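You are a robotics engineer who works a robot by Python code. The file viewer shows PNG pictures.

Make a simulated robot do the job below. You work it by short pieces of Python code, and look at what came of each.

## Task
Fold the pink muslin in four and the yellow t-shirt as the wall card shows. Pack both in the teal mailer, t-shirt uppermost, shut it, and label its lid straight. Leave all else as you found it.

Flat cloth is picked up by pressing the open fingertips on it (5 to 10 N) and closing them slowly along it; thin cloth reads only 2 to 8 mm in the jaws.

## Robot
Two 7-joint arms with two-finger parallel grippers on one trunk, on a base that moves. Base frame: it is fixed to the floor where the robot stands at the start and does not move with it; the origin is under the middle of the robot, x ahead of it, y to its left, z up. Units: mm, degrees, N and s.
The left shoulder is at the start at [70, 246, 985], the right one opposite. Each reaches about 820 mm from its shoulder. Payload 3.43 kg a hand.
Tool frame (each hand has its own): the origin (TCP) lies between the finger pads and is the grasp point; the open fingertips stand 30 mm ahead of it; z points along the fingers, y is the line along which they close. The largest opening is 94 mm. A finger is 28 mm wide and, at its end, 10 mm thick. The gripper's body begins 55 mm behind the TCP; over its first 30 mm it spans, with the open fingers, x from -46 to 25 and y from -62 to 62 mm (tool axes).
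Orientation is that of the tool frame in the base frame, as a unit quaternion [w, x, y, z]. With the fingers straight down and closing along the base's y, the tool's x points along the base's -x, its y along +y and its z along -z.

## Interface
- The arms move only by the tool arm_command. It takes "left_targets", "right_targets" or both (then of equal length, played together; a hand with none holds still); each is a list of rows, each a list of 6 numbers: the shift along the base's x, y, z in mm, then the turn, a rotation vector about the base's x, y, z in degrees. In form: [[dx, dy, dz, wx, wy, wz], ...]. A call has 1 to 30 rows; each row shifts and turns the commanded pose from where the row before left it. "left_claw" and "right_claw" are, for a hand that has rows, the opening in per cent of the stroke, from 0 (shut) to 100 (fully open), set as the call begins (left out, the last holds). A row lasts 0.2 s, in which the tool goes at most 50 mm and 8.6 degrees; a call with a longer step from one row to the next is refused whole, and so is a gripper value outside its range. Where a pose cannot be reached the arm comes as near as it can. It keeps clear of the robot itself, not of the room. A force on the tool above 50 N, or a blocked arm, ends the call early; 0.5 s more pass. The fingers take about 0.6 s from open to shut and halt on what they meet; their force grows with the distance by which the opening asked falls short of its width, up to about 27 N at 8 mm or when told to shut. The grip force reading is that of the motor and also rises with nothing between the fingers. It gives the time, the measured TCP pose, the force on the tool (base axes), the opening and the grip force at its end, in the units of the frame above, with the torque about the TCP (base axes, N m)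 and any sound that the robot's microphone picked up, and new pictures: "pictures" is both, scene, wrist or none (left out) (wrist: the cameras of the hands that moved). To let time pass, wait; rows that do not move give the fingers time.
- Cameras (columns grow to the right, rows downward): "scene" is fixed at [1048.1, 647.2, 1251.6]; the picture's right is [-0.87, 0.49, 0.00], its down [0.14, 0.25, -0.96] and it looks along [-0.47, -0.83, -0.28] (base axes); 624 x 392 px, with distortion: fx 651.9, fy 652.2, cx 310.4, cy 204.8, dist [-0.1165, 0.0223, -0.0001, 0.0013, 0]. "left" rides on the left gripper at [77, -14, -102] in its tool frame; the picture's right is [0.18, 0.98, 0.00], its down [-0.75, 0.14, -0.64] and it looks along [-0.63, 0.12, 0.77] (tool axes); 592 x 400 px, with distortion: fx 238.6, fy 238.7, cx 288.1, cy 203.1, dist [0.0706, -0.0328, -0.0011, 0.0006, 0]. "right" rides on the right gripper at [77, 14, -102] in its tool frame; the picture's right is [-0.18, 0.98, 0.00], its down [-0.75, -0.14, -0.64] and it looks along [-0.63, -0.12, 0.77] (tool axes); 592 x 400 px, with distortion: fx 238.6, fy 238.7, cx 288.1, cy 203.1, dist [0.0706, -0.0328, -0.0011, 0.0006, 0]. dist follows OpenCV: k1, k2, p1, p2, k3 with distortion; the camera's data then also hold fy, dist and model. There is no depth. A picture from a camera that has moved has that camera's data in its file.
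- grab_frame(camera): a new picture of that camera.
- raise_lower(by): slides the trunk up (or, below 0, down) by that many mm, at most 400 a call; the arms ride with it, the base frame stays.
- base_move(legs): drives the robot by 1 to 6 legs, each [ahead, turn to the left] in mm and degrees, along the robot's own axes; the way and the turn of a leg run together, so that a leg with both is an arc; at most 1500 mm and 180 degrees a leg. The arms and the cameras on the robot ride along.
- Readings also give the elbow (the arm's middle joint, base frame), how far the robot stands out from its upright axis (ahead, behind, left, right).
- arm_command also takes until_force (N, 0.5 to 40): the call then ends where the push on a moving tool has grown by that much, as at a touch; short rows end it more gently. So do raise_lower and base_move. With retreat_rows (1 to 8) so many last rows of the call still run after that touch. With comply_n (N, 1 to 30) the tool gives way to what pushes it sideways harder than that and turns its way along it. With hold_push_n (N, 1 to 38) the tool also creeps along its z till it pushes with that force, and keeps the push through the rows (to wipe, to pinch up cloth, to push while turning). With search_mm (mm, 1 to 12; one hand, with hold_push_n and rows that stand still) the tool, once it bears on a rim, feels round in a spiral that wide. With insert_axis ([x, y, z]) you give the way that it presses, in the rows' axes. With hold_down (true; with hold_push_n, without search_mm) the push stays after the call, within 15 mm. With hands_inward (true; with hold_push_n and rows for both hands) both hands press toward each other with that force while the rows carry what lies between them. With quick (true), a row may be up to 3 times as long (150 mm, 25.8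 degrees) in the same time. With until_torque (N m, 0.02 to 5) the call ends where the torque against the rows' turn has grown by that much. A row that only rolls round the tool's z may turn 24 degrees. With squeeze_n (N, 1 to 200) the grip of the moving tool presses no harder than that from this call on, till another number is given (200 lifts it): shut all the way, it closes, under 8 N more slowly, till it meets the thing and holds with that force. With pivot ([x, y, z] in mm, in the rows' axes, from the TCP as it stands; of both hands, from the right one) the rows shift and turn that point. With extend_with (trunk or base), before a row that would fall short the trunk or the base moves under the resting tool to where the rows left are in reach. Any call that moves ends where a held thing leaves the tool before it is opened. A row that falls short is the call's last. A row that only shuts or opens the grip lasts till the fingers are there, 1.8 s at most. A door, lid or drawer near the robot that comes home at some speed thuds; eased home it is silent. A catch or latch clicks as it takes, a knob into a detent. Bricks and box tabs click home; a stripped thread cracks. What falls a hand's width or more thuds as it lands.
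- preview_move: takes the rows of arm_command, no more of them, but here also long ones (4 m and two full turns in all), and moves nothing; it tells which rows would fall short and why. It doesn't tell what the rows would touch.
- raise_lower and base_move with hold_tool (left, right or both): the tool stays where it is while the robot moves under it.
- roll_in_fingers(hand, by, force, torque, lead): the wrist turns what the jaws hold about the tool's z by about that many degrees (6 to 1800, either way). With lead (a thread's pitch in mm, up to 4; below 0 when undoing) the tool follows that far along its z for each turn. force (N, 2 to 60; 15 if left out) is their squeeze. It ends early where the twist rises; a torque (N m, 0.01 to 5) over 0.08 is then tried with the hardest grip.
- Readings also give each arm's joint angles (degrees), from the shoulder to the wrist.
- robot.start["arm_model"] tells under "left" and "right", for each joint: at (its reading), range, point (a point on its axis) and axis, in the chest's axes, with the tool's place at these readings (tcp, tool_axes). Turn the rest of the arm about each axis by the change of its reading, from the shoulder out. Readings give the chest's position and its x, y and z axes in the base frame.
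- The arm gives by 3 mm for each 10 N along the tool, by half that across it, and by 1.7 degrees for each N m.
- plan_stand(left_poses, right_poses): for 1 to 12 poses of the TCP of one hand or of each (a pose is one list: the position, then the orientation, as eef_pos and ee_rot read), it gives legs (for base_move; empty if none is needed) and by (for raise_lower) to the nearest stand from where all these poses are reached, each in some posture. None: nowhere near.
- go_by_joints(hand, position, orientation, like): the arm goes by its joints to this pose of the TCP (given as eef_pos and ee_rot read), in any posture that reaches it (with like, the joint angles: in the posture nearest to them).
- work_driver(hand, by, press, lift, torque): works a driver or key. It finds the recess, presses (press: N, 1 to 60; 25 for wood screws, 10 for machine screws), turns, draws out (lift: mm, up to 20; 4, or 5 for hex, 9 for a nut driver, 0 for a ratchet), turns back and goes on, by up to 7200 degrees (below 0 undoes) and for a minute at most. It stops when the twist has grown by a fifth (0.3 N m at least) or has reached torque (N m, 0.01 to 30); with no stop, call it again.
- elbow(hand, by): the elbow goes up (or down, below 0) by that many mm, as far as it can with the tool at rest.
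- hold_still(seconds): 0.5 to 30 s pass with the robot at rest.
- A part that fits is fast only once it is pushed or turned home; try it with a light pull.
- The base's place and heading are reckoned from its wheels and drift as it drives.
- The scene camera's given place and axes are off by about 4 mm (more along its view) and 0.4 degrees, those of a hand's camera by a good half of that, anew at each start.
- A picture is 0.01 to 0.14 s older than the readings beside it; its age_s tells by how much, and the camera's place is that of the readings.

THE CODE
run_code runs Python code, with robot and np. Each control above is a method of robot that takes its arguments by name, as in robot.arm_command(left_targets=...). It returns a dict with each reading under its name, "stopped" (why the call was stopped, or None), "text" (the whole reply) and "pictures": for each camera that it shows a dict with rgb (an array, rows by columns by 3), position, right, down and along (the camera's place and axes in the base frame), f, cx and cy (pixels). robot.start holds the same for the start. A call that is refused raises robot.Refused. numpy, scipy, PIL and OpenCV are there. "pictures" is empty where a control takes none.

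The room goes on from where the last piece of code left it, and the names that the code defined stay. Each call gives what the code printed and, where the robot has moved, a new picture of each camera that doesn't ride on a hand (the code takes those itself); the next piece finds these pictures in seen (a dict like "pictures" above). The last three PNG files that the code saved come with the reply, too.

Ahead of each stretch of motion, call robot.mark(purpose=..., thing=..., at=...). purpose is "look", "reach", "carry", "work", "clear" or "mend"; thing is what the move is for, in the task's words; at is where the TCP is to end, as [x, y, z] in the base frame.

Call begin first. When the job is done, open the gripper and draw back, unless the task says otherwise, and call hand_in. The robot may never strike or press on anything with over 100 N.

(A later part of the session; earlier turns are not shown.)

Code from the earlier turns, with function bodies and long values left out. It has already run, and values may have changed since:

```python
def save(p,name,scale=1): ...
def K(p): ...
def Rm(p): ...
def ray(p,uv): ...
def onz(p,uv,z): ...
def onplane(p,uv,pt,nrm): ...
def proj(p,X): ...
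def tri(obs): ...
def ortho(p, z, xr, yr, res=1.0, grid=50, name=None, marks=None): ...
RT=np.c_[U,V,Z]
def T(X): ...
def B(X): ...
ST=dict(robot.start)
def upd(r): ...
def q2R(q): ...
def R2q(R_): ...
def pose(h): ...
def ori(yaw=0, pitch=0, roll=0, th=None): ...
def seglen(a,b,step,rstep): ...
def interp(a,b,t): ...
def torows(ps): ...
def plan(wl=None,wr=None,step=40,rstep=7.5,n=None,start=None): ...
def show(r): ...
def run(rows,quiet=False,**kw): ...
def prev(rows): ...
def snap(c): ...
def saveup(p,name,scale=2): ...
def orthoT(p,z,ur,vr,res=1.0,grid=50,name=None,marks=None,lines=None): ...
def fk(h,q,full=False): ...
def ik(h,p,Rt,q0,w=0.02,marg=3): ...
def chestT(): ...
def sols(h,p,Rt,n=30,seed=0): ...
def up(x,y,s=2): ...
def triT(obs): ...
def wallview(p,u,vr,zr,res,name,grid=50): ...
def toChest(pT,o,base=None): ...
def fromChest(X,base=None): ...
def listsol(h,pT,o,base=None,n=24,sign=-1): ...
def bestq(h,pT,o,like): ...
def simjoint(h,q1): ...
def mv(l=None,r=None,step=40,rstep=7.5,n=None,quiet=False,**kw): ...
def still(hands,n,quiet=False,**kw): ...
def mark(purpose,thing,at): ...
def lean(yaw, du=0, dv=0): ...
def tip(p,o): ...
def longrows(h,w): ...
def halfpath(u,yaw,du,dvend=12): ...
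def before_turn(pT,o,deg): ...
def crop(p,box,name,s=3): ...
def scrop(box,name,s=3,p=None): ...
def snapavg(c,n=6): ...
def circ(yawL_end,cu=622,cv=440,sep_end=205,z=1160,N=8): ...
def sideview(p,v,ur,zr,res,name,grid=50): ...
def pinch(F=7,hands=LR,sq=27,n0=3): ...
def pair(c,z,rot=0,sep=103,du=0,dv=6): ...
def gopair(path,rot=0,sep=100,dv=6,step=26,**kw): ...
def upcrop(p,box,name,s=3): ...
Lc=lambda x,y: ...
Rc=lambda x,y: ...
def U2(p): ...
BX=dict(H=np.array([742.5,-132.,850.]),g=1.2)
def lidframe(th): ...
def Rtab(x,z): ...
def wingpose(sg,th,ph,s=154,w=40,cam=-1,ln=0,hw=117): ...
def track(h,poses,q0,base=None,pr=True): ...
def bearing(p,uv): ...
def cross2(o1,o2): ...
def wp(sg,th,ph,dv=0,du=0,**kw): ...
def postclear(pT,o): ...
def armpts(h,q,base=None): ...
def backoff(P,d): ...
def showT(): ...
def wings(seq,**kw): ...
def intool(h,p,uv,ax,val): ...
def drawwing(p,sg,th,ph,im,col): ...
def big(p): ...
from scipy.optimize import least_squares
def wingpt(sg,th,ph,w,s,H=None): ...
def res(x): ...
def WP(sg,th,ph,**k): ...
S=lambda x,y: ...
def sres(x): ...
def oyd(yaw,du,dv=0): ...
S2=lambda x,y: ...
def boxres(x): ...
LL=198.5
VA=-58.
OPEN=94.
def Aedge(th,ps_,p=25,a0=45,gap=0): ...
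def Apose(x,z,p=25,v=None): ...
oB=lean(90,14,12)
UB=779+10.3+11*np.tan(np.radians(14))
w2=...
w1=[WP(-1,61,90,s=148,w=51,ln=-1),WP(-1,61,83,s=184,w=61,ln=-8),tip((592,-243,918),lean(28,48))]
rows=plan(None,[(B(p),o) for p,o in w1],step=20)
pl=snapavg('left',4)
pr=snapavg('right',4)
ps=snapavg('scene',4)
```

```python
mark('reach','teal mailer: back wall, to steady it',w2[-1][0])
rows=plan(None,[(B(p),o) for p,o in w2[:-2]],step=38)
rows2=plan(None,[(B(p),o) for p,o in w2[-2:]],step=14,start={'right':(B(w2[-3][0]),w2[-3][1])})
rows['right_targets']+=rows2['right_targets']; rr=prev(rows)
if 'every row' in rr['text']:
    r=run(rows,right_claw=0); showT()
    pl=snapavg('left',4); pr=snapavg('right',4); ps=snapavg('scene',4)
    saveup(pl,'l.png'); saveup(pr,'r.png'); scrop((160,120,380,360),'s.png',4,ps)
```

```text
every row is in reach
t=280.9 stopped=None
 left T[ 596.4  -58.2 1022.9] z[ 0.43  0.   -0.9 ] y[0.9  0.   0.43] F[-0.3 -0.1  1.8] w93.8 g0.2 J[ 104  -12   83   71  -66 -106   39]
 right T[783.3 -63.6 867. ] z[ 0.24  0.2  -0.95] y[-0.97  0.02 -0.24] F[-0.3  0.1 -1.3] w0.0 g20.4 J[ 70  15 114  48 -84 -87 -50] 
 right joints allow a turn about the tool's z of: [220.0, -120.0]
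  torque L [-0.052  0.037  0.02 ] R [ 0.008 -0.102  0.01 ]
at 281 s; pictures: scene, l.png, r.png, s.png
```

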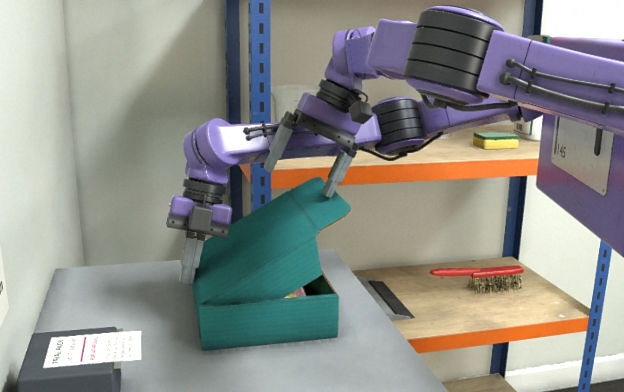

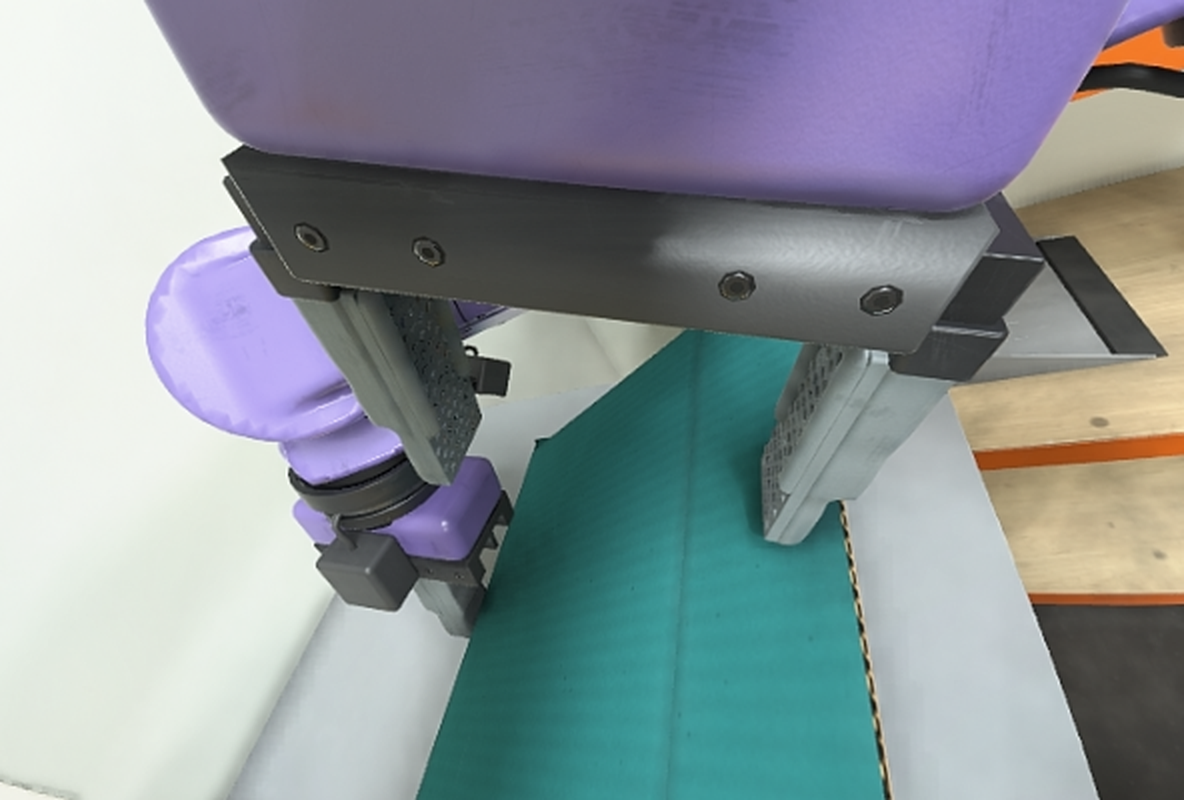

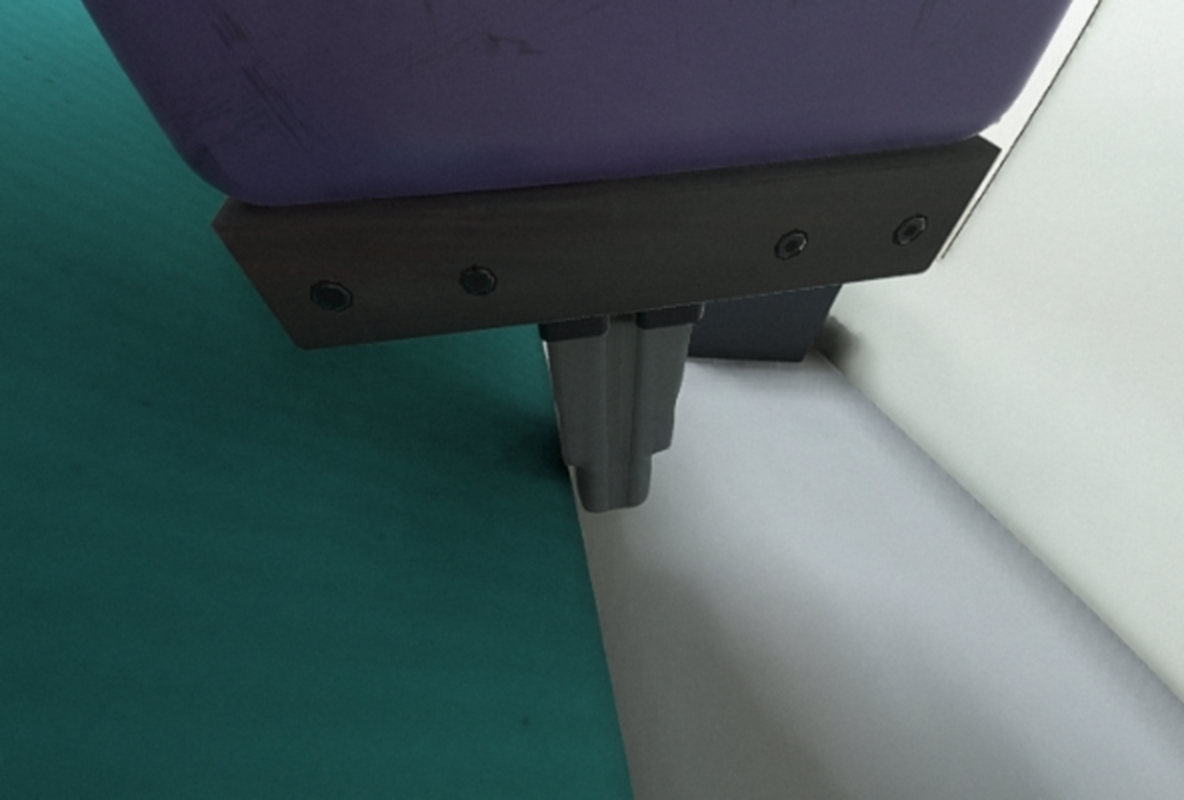

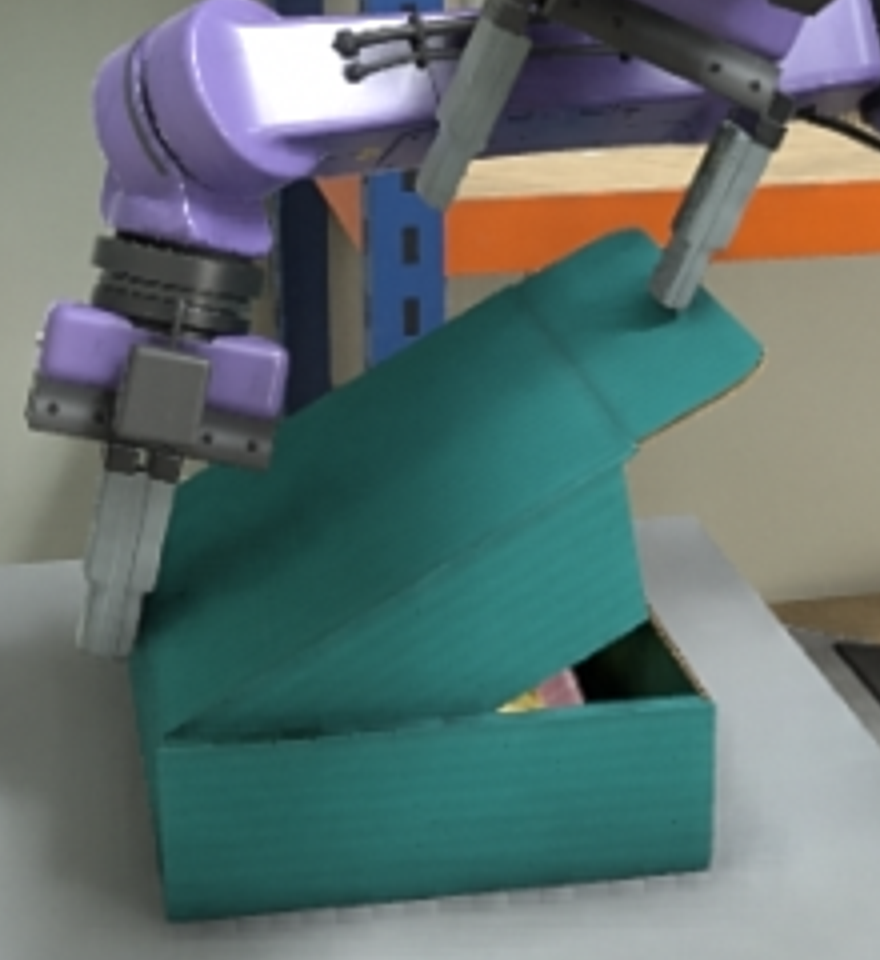

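```python
BX['H'][0]=776.5
def Apose(x,z,p=25,v=None,dv=0):
    v=VA if v is None else v; o=lean(-90,p,dv); y=RT.T@o.as_matrix()[:,1]
    return tip(np.array([BX['H'][0]-x,v,BX['H'][2]+z])+OPEN/2*y,o)
seqA=[(61.3,12),(61.8,24),(62.4,36),(63,48),(64,60),(65,72),(66,84),(67,96),(68,106)]
PA=[Apose(*Aedge(t,p_)) for t,p_ in seqA]+[Apose(196,5,17),Apose(208,6,17),Apose(208,-24,17)]
prev({'left_targets':longrows('left',PA)})
qs=track('left',PA,ST['left_joint angles'],pr=False)
Ar=armpts('right',ST['right_joint angles']); print({k:v.round() for k,v in Ar.items()})
def segd(a,b,c,d):
    t=np.linspace(0,1,40)[:,None]; P=a+(b-a)*t; Q=c+(d-c)*t; return np.min(np.linalg.norm(P[:,None]-Q[None],axis=2))
for q in qs:
    A=armpts('left',q); print(q.round().astype(int),A['wr'].round(),round(segd(A['wr'],A['tcp'],Ar['j5'],Ar['wr'])),round(segd(A['wr'],A['tcp'],Ar['elb'],Ar['j5'])))
```

```text
every row is in reach
{'sh': array([ 153.,  -56., 1151.]), 'elb': array([ 408., -166., 1062.]), 'j5': array([ 518., -163., 1048.]), 'wr': array([ 737., -102., 1047.]), 'm80': array([ 791., -147., 1009.]), 'm160': array([ 845., -192.,  971.]), 'tcp': array([783., -63., 867.])}
[ 103  -11   82   72  -66 -106   40] [ 509.  -58. 1184.] 86 116
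[ 102  -12   82   73  -68 -104   41] [ 506.  -58. 1172.] 88 113
[ 101  -12   81   73  -69 -103   41] [ 505.  -58. 1158.] 90 110
[  99  -12   80   73  -71 -102   41] [ 506.  -58. 1145.] 91 109
[  98  -12   79   72  -73 -101   40] [ 510.  -58. 1132.] 92 109
[ 97 -12  78  71 -74 -99  39] [ 514.  -58. 1121.] 92 108
[ 95 -12  77  70 -75 -98  38] [ 521.  -58. 1112.] 92 109
[ 94 -12  77  68 -77 -97  37] [ 529.  -58. 1104.] 91 110
[ 94 -13  77  67 -77 -96  35] [ 536.  -58. 1099.] 89 111
[ 89 -13  78  61 -74 -94  28] [ 561.  -58. 1079.] 87 116
[ 89 -13  78  63 -74 -95  31] [ 549.  -58. 1080.] 90 112
[ 86 -14  76  61 -77 -92  30] [ 549.  -58. 1050.] 92 109
at 281 s; pictures: scene
```

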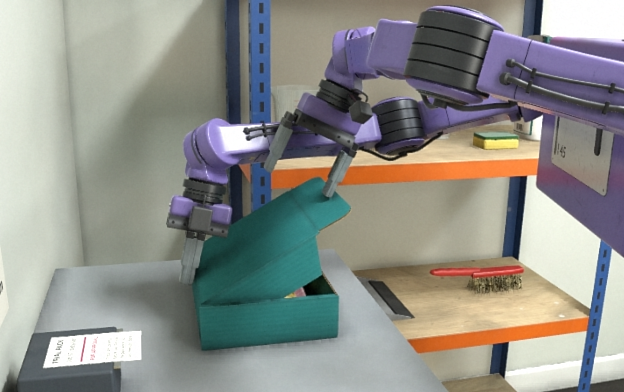

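```python
mark('work','teal mailer: fold the front flap and tuck it in',Apose(196,5,17)[0])
PA=[Apose(*Aedge(t,p_),dv=-5*min(1,p_/60)) for t,p_ in seqA]
r=run({'left_targets':longrows('left',PA[:4])}); showT()
pl=snapavg('left',4); ps=snapavg('scene',4)
saveup(pl,'l.png'); scrop((160,120,380,360),'s.png',4,ps)
```

```text
t=282.1 stopped=None
 left T[586.4 -54.7 973. ] z[ 0.42 -0.07 -0.91] y[0.91 0.02 0.42] F[-1.6 -0.3  3.7] w94.0 g0.0 J[ 99  -8  80  78 -74 -98  41]
 right T[783.2 -63.9 867.3] z[ 0.24  0.2  -0.95] y[-0.97  0.02 -0.24] F[-0.2  0.  -1.1] w0.0 g21.2 J[ 70  15 114  48 -84 -87 -51] 
 left joints allow a turn about the tool's z of: [30.0, -70.0]
  torque L [-0.055  0.119  0.04 ] R [ 0.033 -0.043  0.03 ]
at 282 s; pictures: scene, l.png, s.png
```

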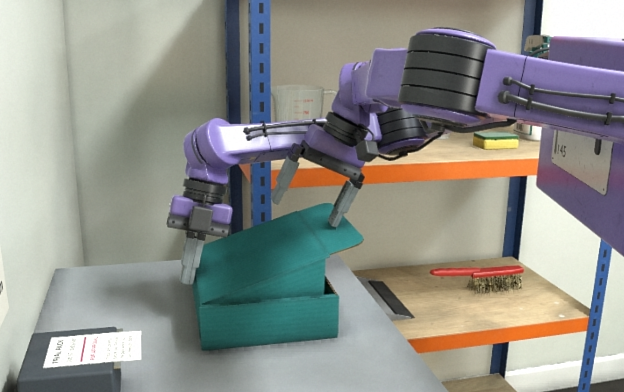

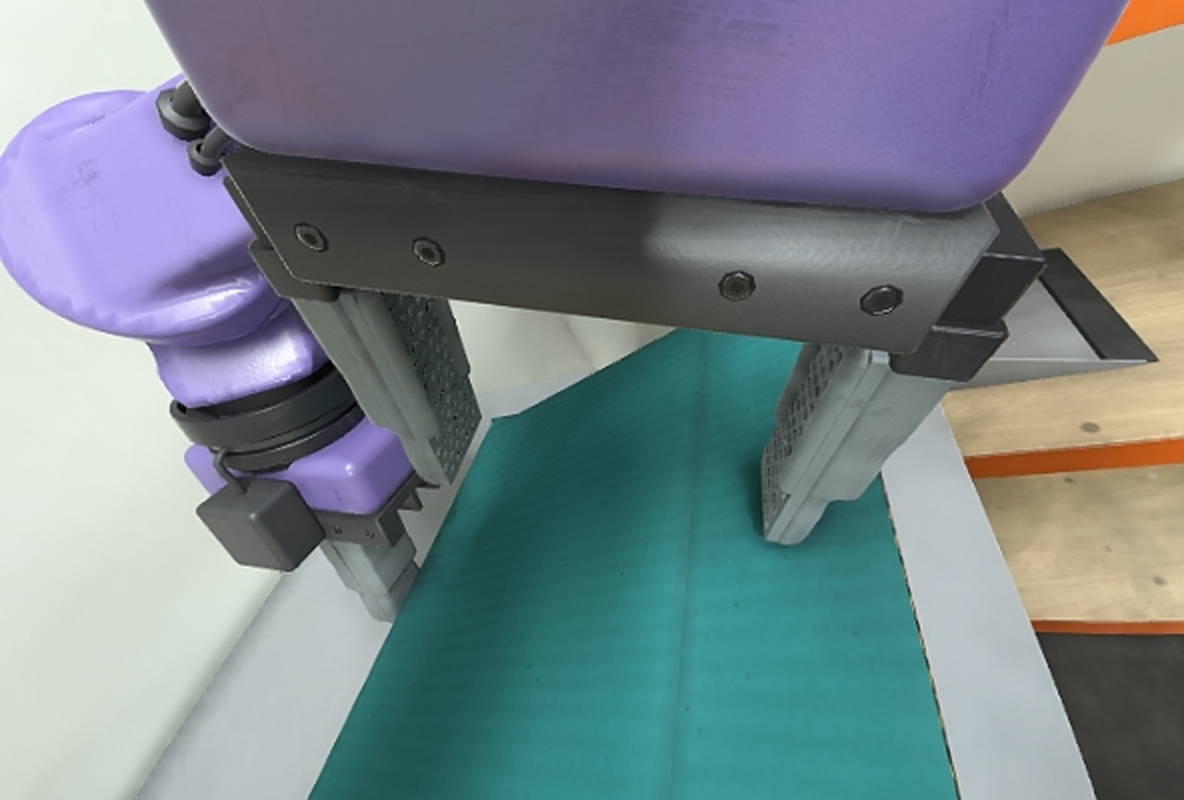

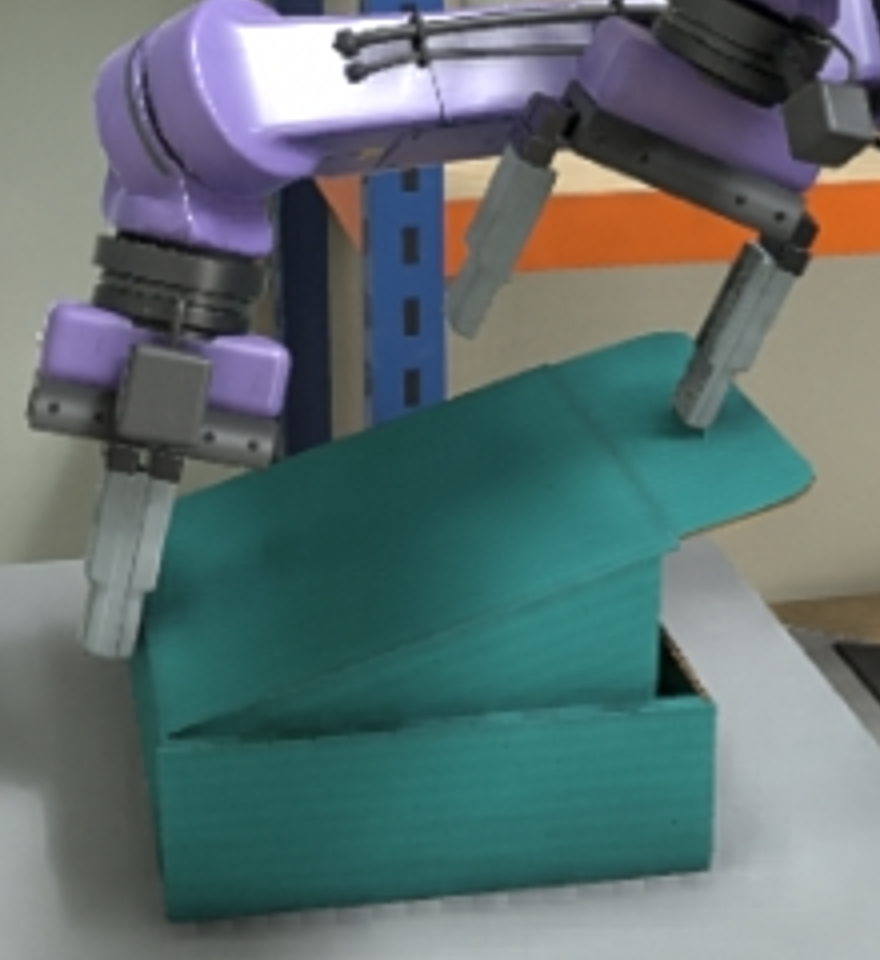

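```python
S3=lambda x,y:(160+x/4-0.5,120+y/4-0.5)
def fitlid(p,corner,wall,tipc=None):
    # lid angle from the lid's front left corner relative to the front left top corner of the wall, in a scene picture
    def f(x):
        es,ev,en=lidframe(x[0]); H=BX['H']+[x[1],0,x[2]]
        return np.r_[proj(p,B(H+116.5*ev+LL*es-1.5*en)[None])[0]-corner,proj(p,B(H+[-203,129,-1])[None])[0]-wall]
    s=least_squares(f,[70,10,5]); return s.x.round(1),s.fun.round(1)
print(fitlid(ps,S3(679,546),S3(716,705)), fitlid(ps,S3(636,448),S3(716,705)))
def flappose(th,ps_,a=42,vt=25,gam=88):
    es,ev,en=lidframe(th); f=np.cos(np.radians(ps_))*es+np.sin(np.radians(ps_))*en; g=np.radians(gam)
    P=BX['H']+LL*es+a*f; P[1]=vt
    return tip(P,Rtab(-f,-(np.cos(g)*f+np.sin(g)*ev)))
path=[Apose(228,100,dv=-8),tip((575,40,975),lean(-90,5,-40)),flappose(71.5,0,vt=75),flappose(71.5,0)]+[flappose(t,p_) for t,p_ in[(68,20),(65,45),(64,65),(64,84)]]
prev({'left_targets':longrows('left',path)}); track('left',path,ST['left_joint angles']);
```

```text
(array([73.5,  7.9,  2.9]), array([-0.6,  0.2,  0.6, -0.2])) (array([61.4,  7.9,  3.2]), array([-0.6,  0.3,  0.6, -0.4]))
every row is in reach
   [578. -53. 997.] [101  -5  82  83 -75 -96  43] e0/0 elb [ 527.  306. 1202.] wr [ 498.  -27. 1167.]
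   [573.  59. 998.] [ 83  38  96 117 -85 -63  21] e0/0 elb [ 540.  516. 1124.] wr [ 557.  181. 1143.]
   [547. 105. 927.] [  54   55   89  117 -154   20  -52] e0/0 elb [ 466.  603. 1040.] wr [541. 295. 929.]
   [547.  55. 927.] [  52   46   93  113 -151   14  -53] e0/0 elb [ 480.  564. 1014.] wr [541. 245. 929.]
   [549.  55. 926.] [  49   45   96  112 -158   14  -63] e0/0 elb [ 475.  564. 1006.] wr [543. 245. 926.]
   [556.  55. 919.] [  48   44   96  110 -161   17  -84] e0/0 elb [ 475.  561. 1003.] wr [550. 245. 917.]
   [565.  55. 910.] [  49   43   94  106 -161   20 -105] e0/0 elb [ 478.  556. 1004.] wr [560. 245. 906.]
   [575.  55. 901.] [  51   42   92  103 -161   24 -125] e0/0 elb [ 484.  549. 1007.] wr [572. 245. 895.]
at 282 s; pictures: scene
```

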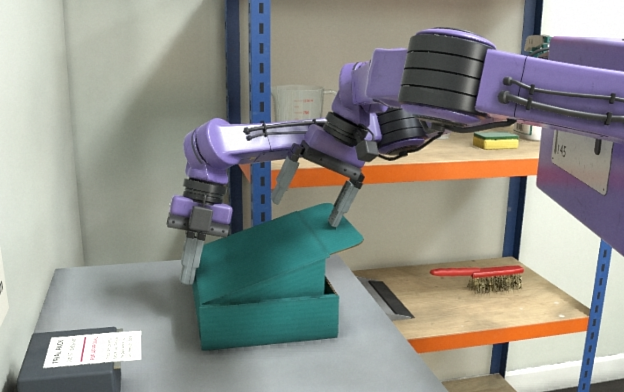

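```python
back=[flappose(65,45),flappose(65,45,vt=70),tip((580,45,985),lean(-90,5,-40)),Apose(*Aedge(64,45,gap=25),dv=-6),Apose(*Aedge(68,106),dv=-5),Apose(208,-24,17,dv=-5)]
prev({'left_targets':longrows('left',path+back)})
wl=[Apose(226,98,dv=-7),tip((578,30,980),lean(-90,5,-38)),flappose(72,0,vt=78),flappose(72,0,vt=56)]
mark('reach','teal mailer: front flap, to crease it',flappose(72,0)[0])
rows=plan([(B(p),o) for p,o in wl],None,step=30); rr=prev(rows)
if 'every row' in rr['text']:
    r=run(rows,left_claw=36); showT()
    pl=snapavg('left',4); ps=snapavg('scene',4)
    saveup(pl,'l.png'); scrop((160,120,380,360),'s.png',4,ps)
```

```text
every row is in reach
every row is in reach
t=286.3 stopped=None
 left T[546.9  85.5 924.2] z[ 0.03 -1.   -0.01] y[ 0.3  -0.    0.95] F[-3.6  2.6 -2.6] w33.7 g0.0 J[  54   51   89  116 -150   18  -56]
 right T[783.4 -64.  867. ] z[ 0.24  0.2  -0.95] y[-0.97  0.02 -0.24] F[-0.4 -0.  -0.6] w0.0 g20.8 J[ 70  15 114  48 -84 -87 -51] 
 left joints allow a turn about the tool's z of: [120.0, -270.0]
  torque L [-0.463  0.054  0.45 ] R [ 0.003 -0.082  0.01 ]
at 286 s; pictures: scene, l.png, s.png
```

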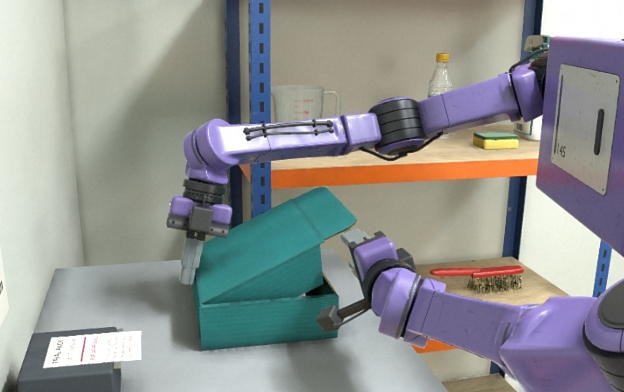

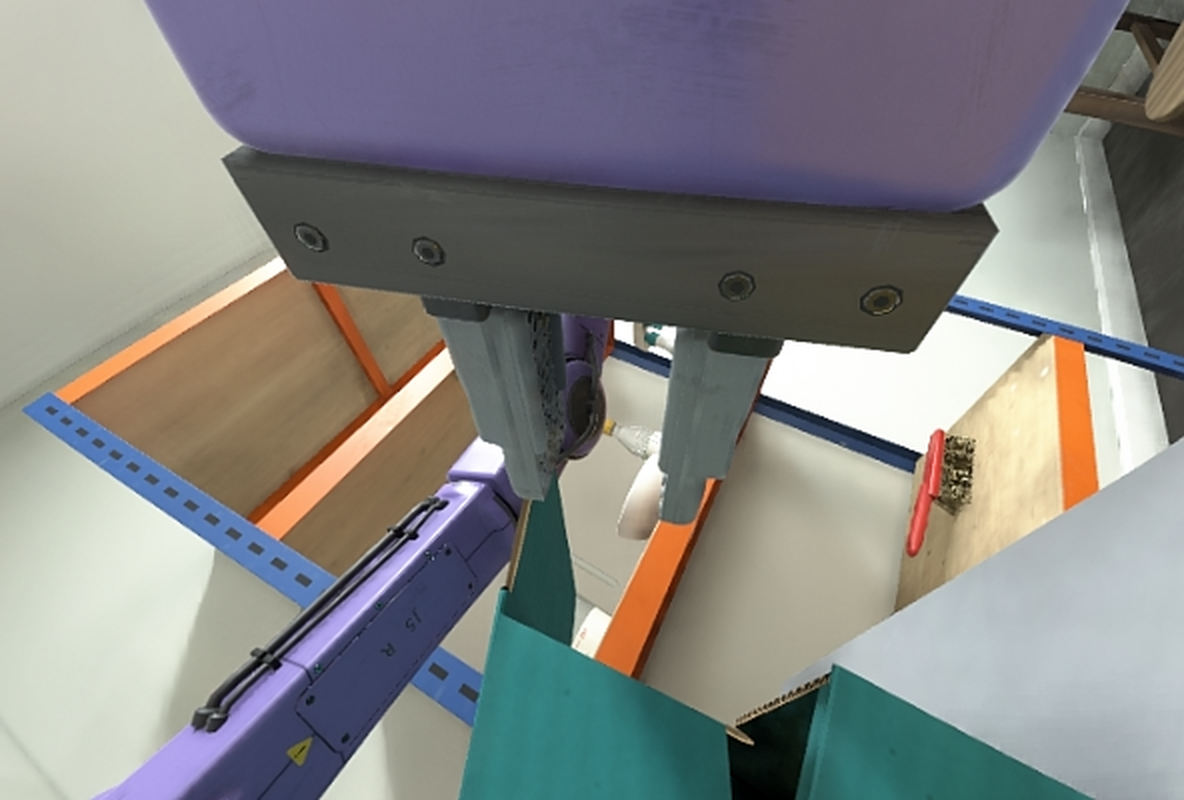

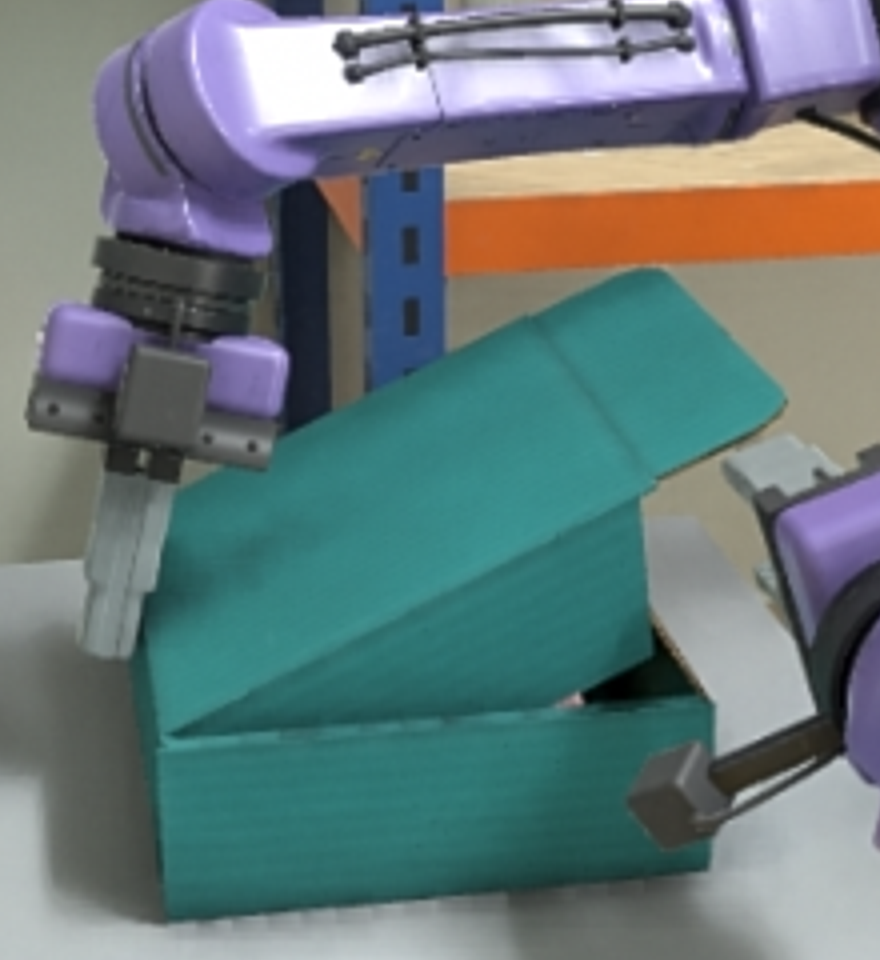

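```python
print(fitlid(ps,S3(657,484),S3(716,705)))
ps2=snapavg('scene',4); d=np.abs(np.asarray(ps2['rgb']).astype(float)-np.asarray(ps['rgb']))[180:260,270:360].mean(2); print(d.max(),(d>20).sum())
for uv,s_ in[((503,590),LL),((527,503),None)]:
    X=T(onplane(pl,up(*uv),B([0,49.5 if s_ else 42,0]),B([0,1,0])-B([0,0,0]))); x=BX['H'][0]-X[0]; z=X[2]-850; print(X.round(1),np.hypot(x,z).round(1),np.degrees(np.arctan2(x,z)).round(1))
X=T(onplane(pl,up(833,665),B([0,62,0]),B([0,1,0])-B([0,0,0]))); print('wall corner',X.round(1))
```

```text
(array([66.1,  7.5,  3.2]), array([-0.8,  0.4,  0.8, -0.4]))
3.3333333333333335 0
[591.4  49.5 933.5] 203.1 65.7
[564.3  42.  945.1] 232.5 65.9
wall corner [570.4  62.  852.7]
at 286 s; pictures: none, as the robot has not moved
```

```python
r=mv(l=[flappose(66,0,vt=54),flappose(66,0,vt=25)],step=14); showT()
pl=snapavg('left',4); saveup(pl,'l.png')
```

```text
t=287.8 stopped=None
 left T[556.6  55.4 948.4] z[ 0.03 -1.   -0.01] y[0.4  0.   0.91] F[-2.8  3.7 -3.8] w33.7 g0.2 J[  59   46   88  114 -141   14  -52]
 right T[783.5 -63.8 867. ] z[ 0.24  0.2  -0.95] y[-0.97  0.02 -0.24] F[-0.6  0.5 -1.1] w0.0 g21.5 J[ 70  15 114  48 -84 -87 -50] 
 left joints allow a turn about the tool's z of: [140.0, -260.0]
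  torque L [-0.628  0.048  0.34 ] R [-0.068 -0.124 -0.02 ]
at 288 s; pictures: scene, l.png
```

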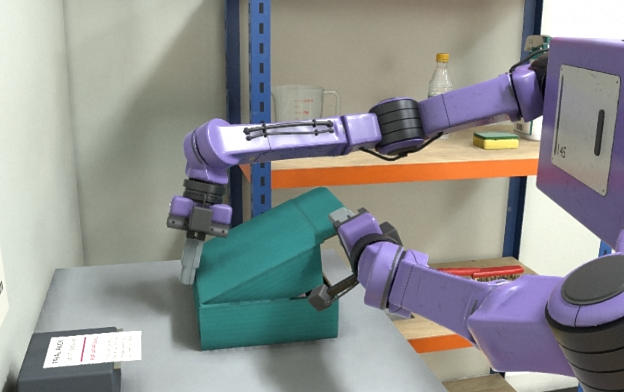

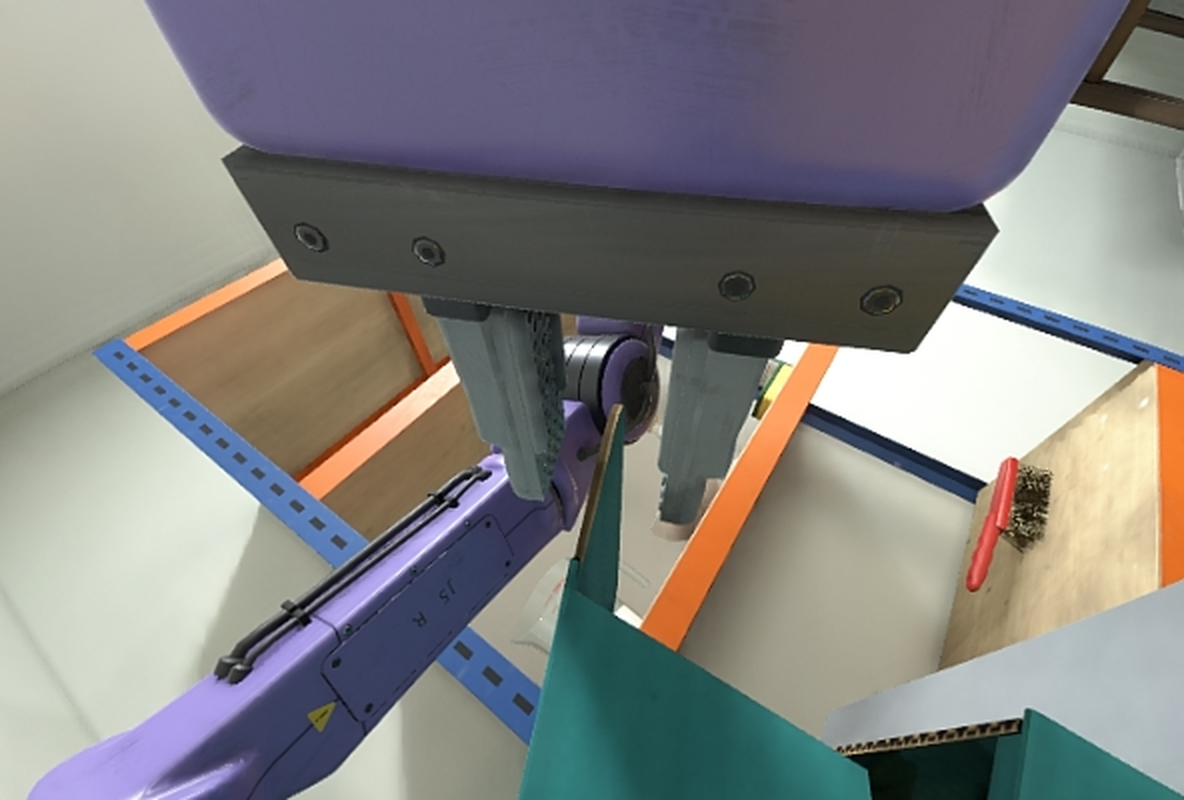

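```python
r=still(['left'],3,left_claw=1); 
mark('work','teal mailer: crease the front flap',flappose(66,86)[0])
rows={'left_targets':longrows('left',[flappose(66,p_) for p_ in np.linspace(0,86,12)[1:]])}
rr=prev(rows)
if 'every row' in rr['text']:
    r=run(rows); showT()
    pl=snapavg('left',4); ps=snapavg('scene',4)
    saveup(pl,'l.png'); scrop((160,120,380,360),'s.png',4,ps)
```

```text
t=288.8 stopped=None
 left T[556.6  55.2 948.6] z[ 0.03 -1.   -0.01] y[0.4  0.   0.92] F[-3.2  3.8 -1.7] w1.9 g26.7 J[  59   46   88  114 -141   14  -52]
 right T[783.4 -64.  867. ] z[ 0.24  0.2  -0.95] y[-0.97  0.02 -0.24] F[-0.7  0.5 -1. ] w0.0 g21.6 J[ 70  15 114  48 -84 -87 -50] 
 left joints allow a turn about the tool's z of: [140.0, -260.0]
every row is in reach
t=292.0 stopped=None
 left T[573.3  55.8 892.8] z[ 0.01 -1.    0.03] y[-0.88  0.    0.47] F[-8.2  6.5 -0.5] w1.9 g27.3 J[  60   41   81  102 -146   29 -142]
 right T[784.1 -64.9 866.2] z[ 0.24  0.2  -0.95] y[-0.97  0.02 -0.25] F[ 4.1 -1.7 -3. ] w0.0 g20.8 J[ 70  15 114  48 -84 -86 -51] 
 left joints allow a turn about the tool's z of: [40.0, -350.0]
  torque L [-0.326  0.083  0.3  ] R [-0.086 -0.17   0.06 ]
at 292 s; pictures: scene, l.png, s.png
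```

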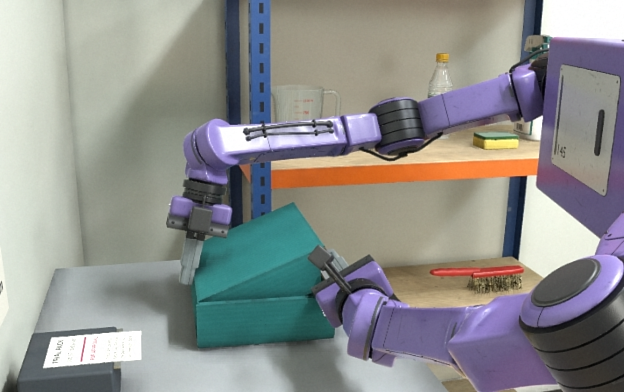

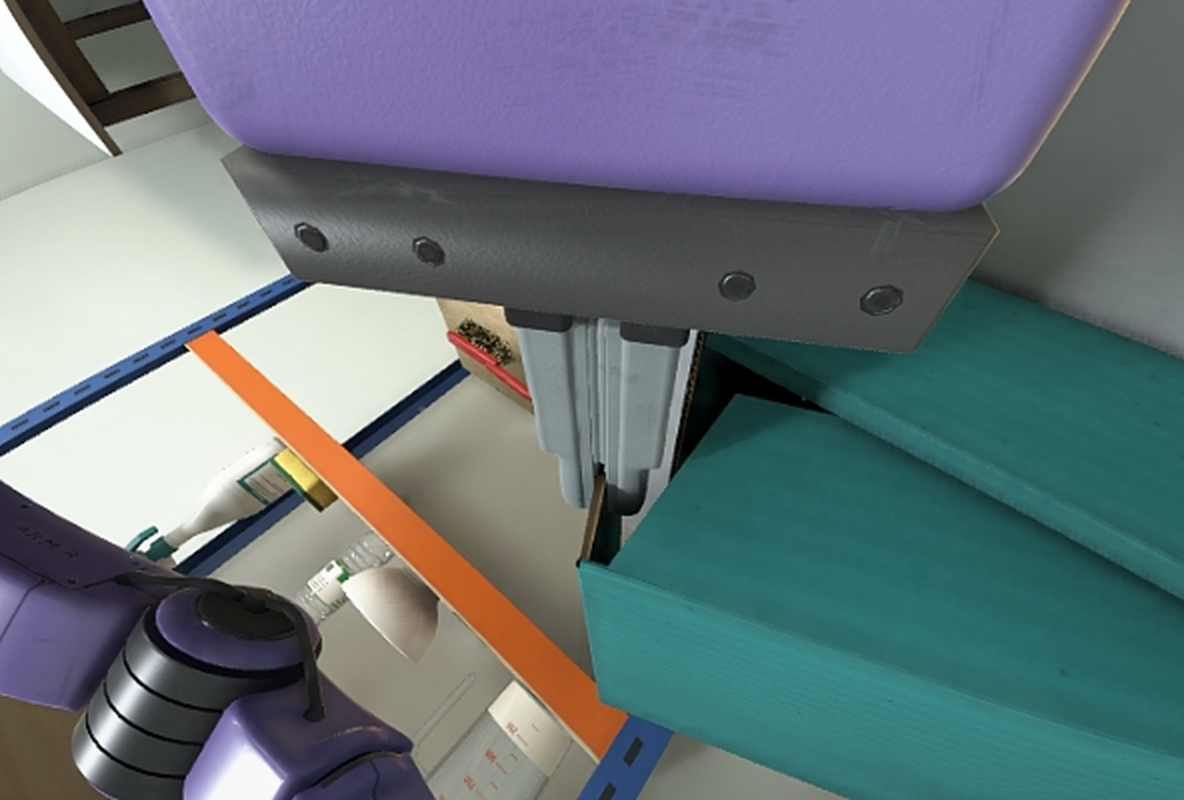

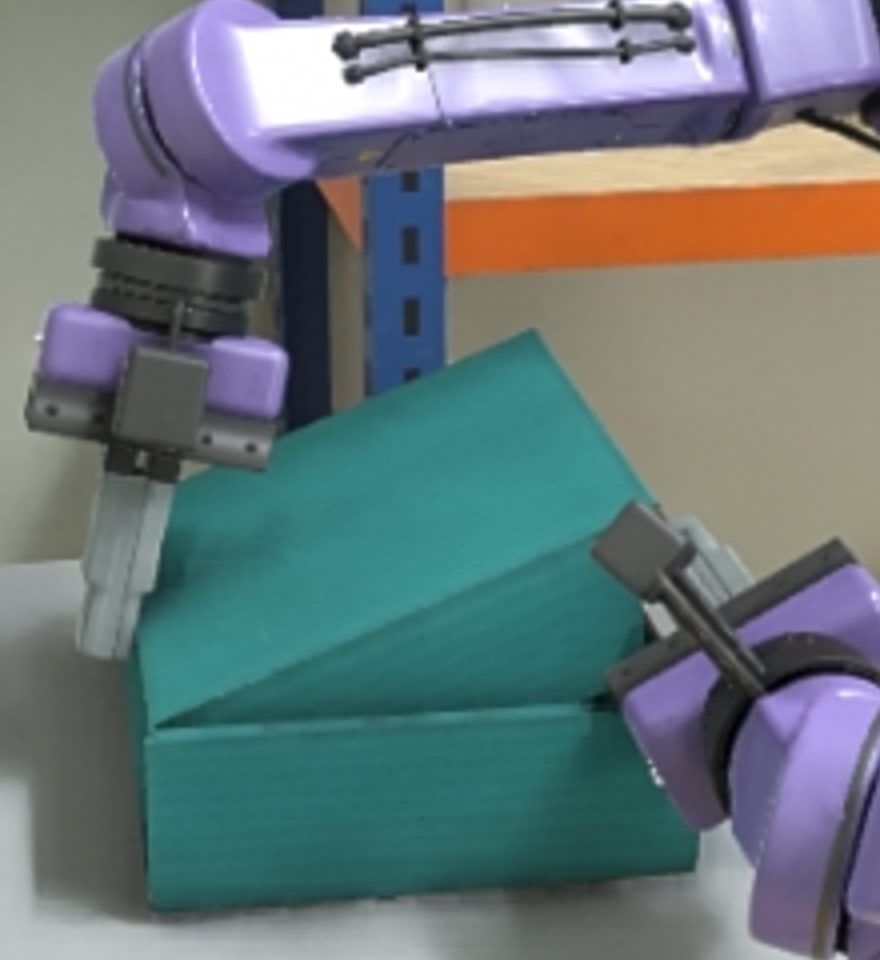

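```python
mark('clear','teal mailer: front flap',flappose(66,44,vt=70)[0])
r=run({'left_targets':longrows('left',[flappose(66,p_) for p_ in(78.5,71,63.5)])},quiet=True)
r=mv(l=[flappose(66,45),flappose(66,42,vt=48),flappose(66,36,vt=70)],step=16,left_claw=26); showT()
pl=snapavg('left',4); ps=snapavg('scene',4)
saveup(pl,'l.png'); scrop((160,120,380,360),'s.png',4,ps)
```

```text
t=294.7 stopped=None
 left T[554.3 100.  922.5] z[ 0.04 -1.    0.01] y[-0.2   0.    0.98] F[-3.5  2.8 -4.2] w24.8 g0.0 J[  70   51   70  115 -131   30 -104]
 right T[783.4 -63.9 867. ] z[ 0.24  0.2  -0.95] y[-0.97  0.02 -0.24] F[-0.7  0.6 -1.2] w0.0 g21.7 J[ 70  15 114  48 -84 -87 -51] 
 left joints allow a turn about the tool's z of: [90.0, -300.0]
  torque L [-0.679  0.044  0.44 ] R [-0.066 -0.133 -0.01 ]
at 295 s; pictures: scene, l.png, s.png
```

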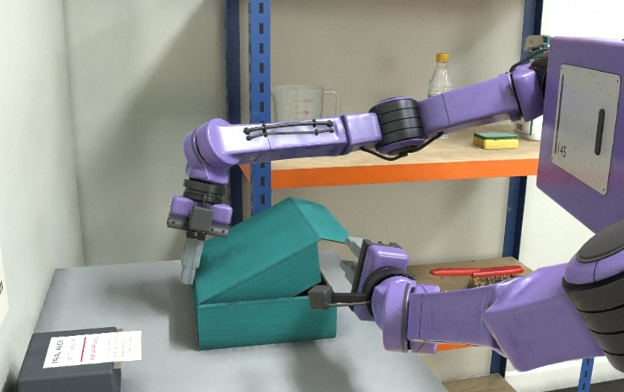

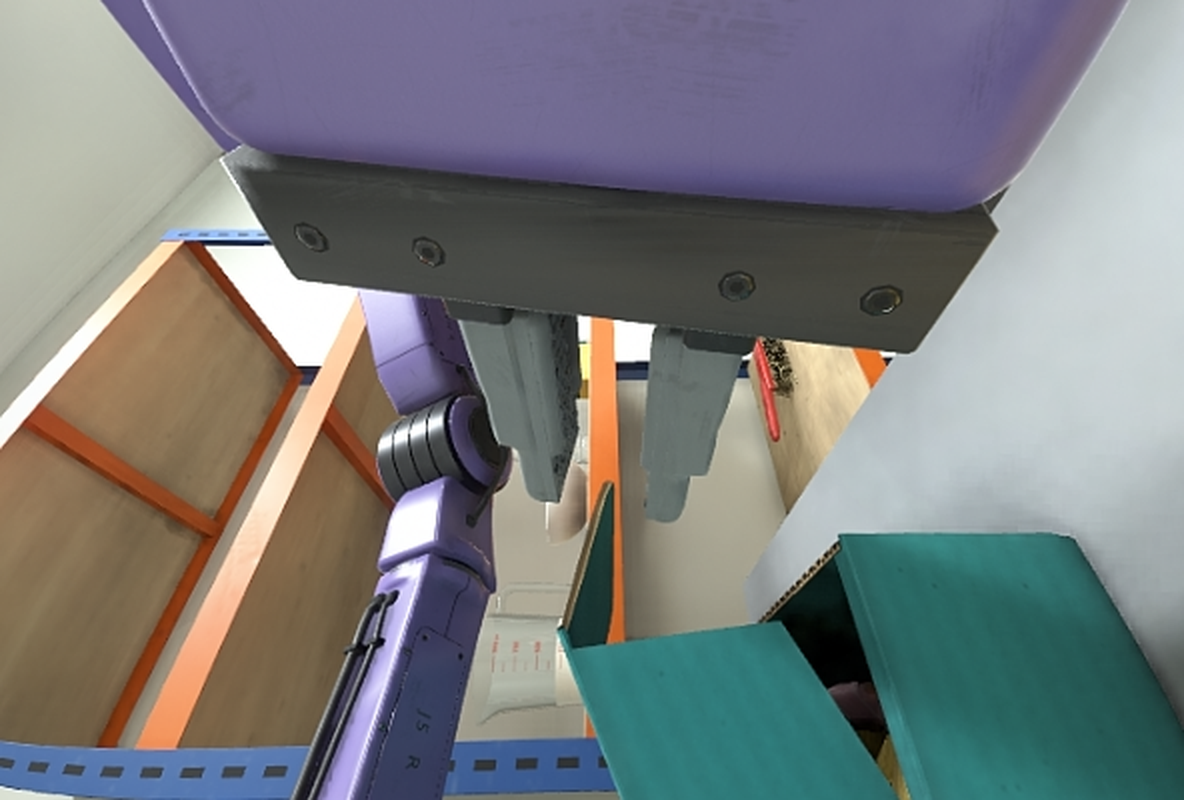

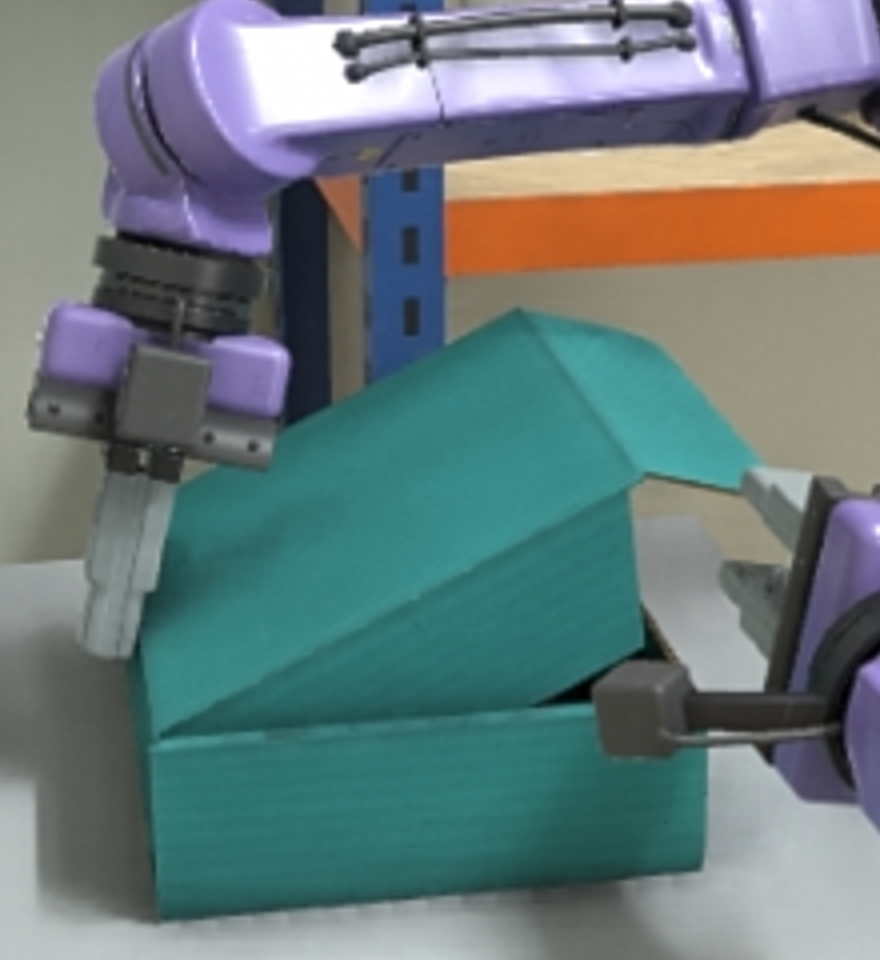

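```python
print(fitlid(ps,S3(641,476),S3(707,705)))
def atv(p,uv,v): return T(onplane(p,up(*uv),B([0,v,0]),B([0,1,0])-B([0,0,0])))
c=atv(pl,(563,630),49.5); e0=atv(pl,(567,626),42); e1=atv(pl,(599,505),42); w=atv(pl,(839,536),62); w2_=atv(pl,(1072,536),62)
print(c.round(1),e0.round(1),e1.round(1),w.round(1),w2_.round(1)); d=e1-e0; print('D',np.degrees(np.arctan2(-d[0],d[2])))
es,ev,en=lidframe(0)
for uv in[(641,476),(520,309)]: print(T(onz(ps,S3(*uv),850+LL*np.cos(np.radians(65))+1.5+3.2)).round(1))
```

```text
(array([64.9, 11.5,  3.4]), array([-0.5,  0.3,  0.5, -0.3]))
[596.7  49.5 936.2] [594.1  42.  935.7] [554.7  42.  925.7] [574.3  62.  853. ] [574.5  62.  785.1]
D 104.24135874744779
[607.7  48.1 938.6]
[ 604.9 -180.9  938.6]
at 295 s; pictures: none, as the robot has not moved
```

```python
BX['H']=np.array([779.,-67.,850.]); BX['g']=0
A0=Apose(*Aedge(65,39,a0=46,gap=1.5),dv=-4); Ah=Apose(*Aedge(65,39,a0=46,gap=22),dv=-6)
mark('reach','teal mailer: front flap',A0[0])
wl=[flappose(62,10,vt=78,a=36),tip((578,35,990),lean(-90,8,-40)),Ah,A0]
rows=plan([(B(p),o) for p,o in wl],None,step=30); rr=prev(rows)
if 'every row' in rr['text']:
    r=run(rows,left_claw=100); showT()
    pl=snapavg('left',4); ps=snapavg('scene',4)
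    saveup(pl,'l.png'); scrop((160,120,380,360),'s.png',4,ps)
```

```text
every row is in reach
t=300.1 stopped=None
 left T[583.  -55.7 974.4] z[ 0.42 -0.07 -0.9 ] y[0.91 0.02 0.42] F[-0.6  1.2  2.1] w93.8 g0.0 J[  86   -8   94   78  -83 -113   45]
 right T[783.5 -64.  867. ] z[ 0.24  0.2  -0.95] y[-0.97  0.02 -0.24] F[-0.5  0.3 -1.2] w0.0 g20.9 J[ 70  15 114  48 -84 -87 -50] 
 left joints allow a turn about the tool's z of: [30.0, -70.0]
  torque L [-0.113  0.03  -0.05 ] R [-0.011 -0.107  0.   ]
at 300 s; pictures: scene, l.png, s.png
```

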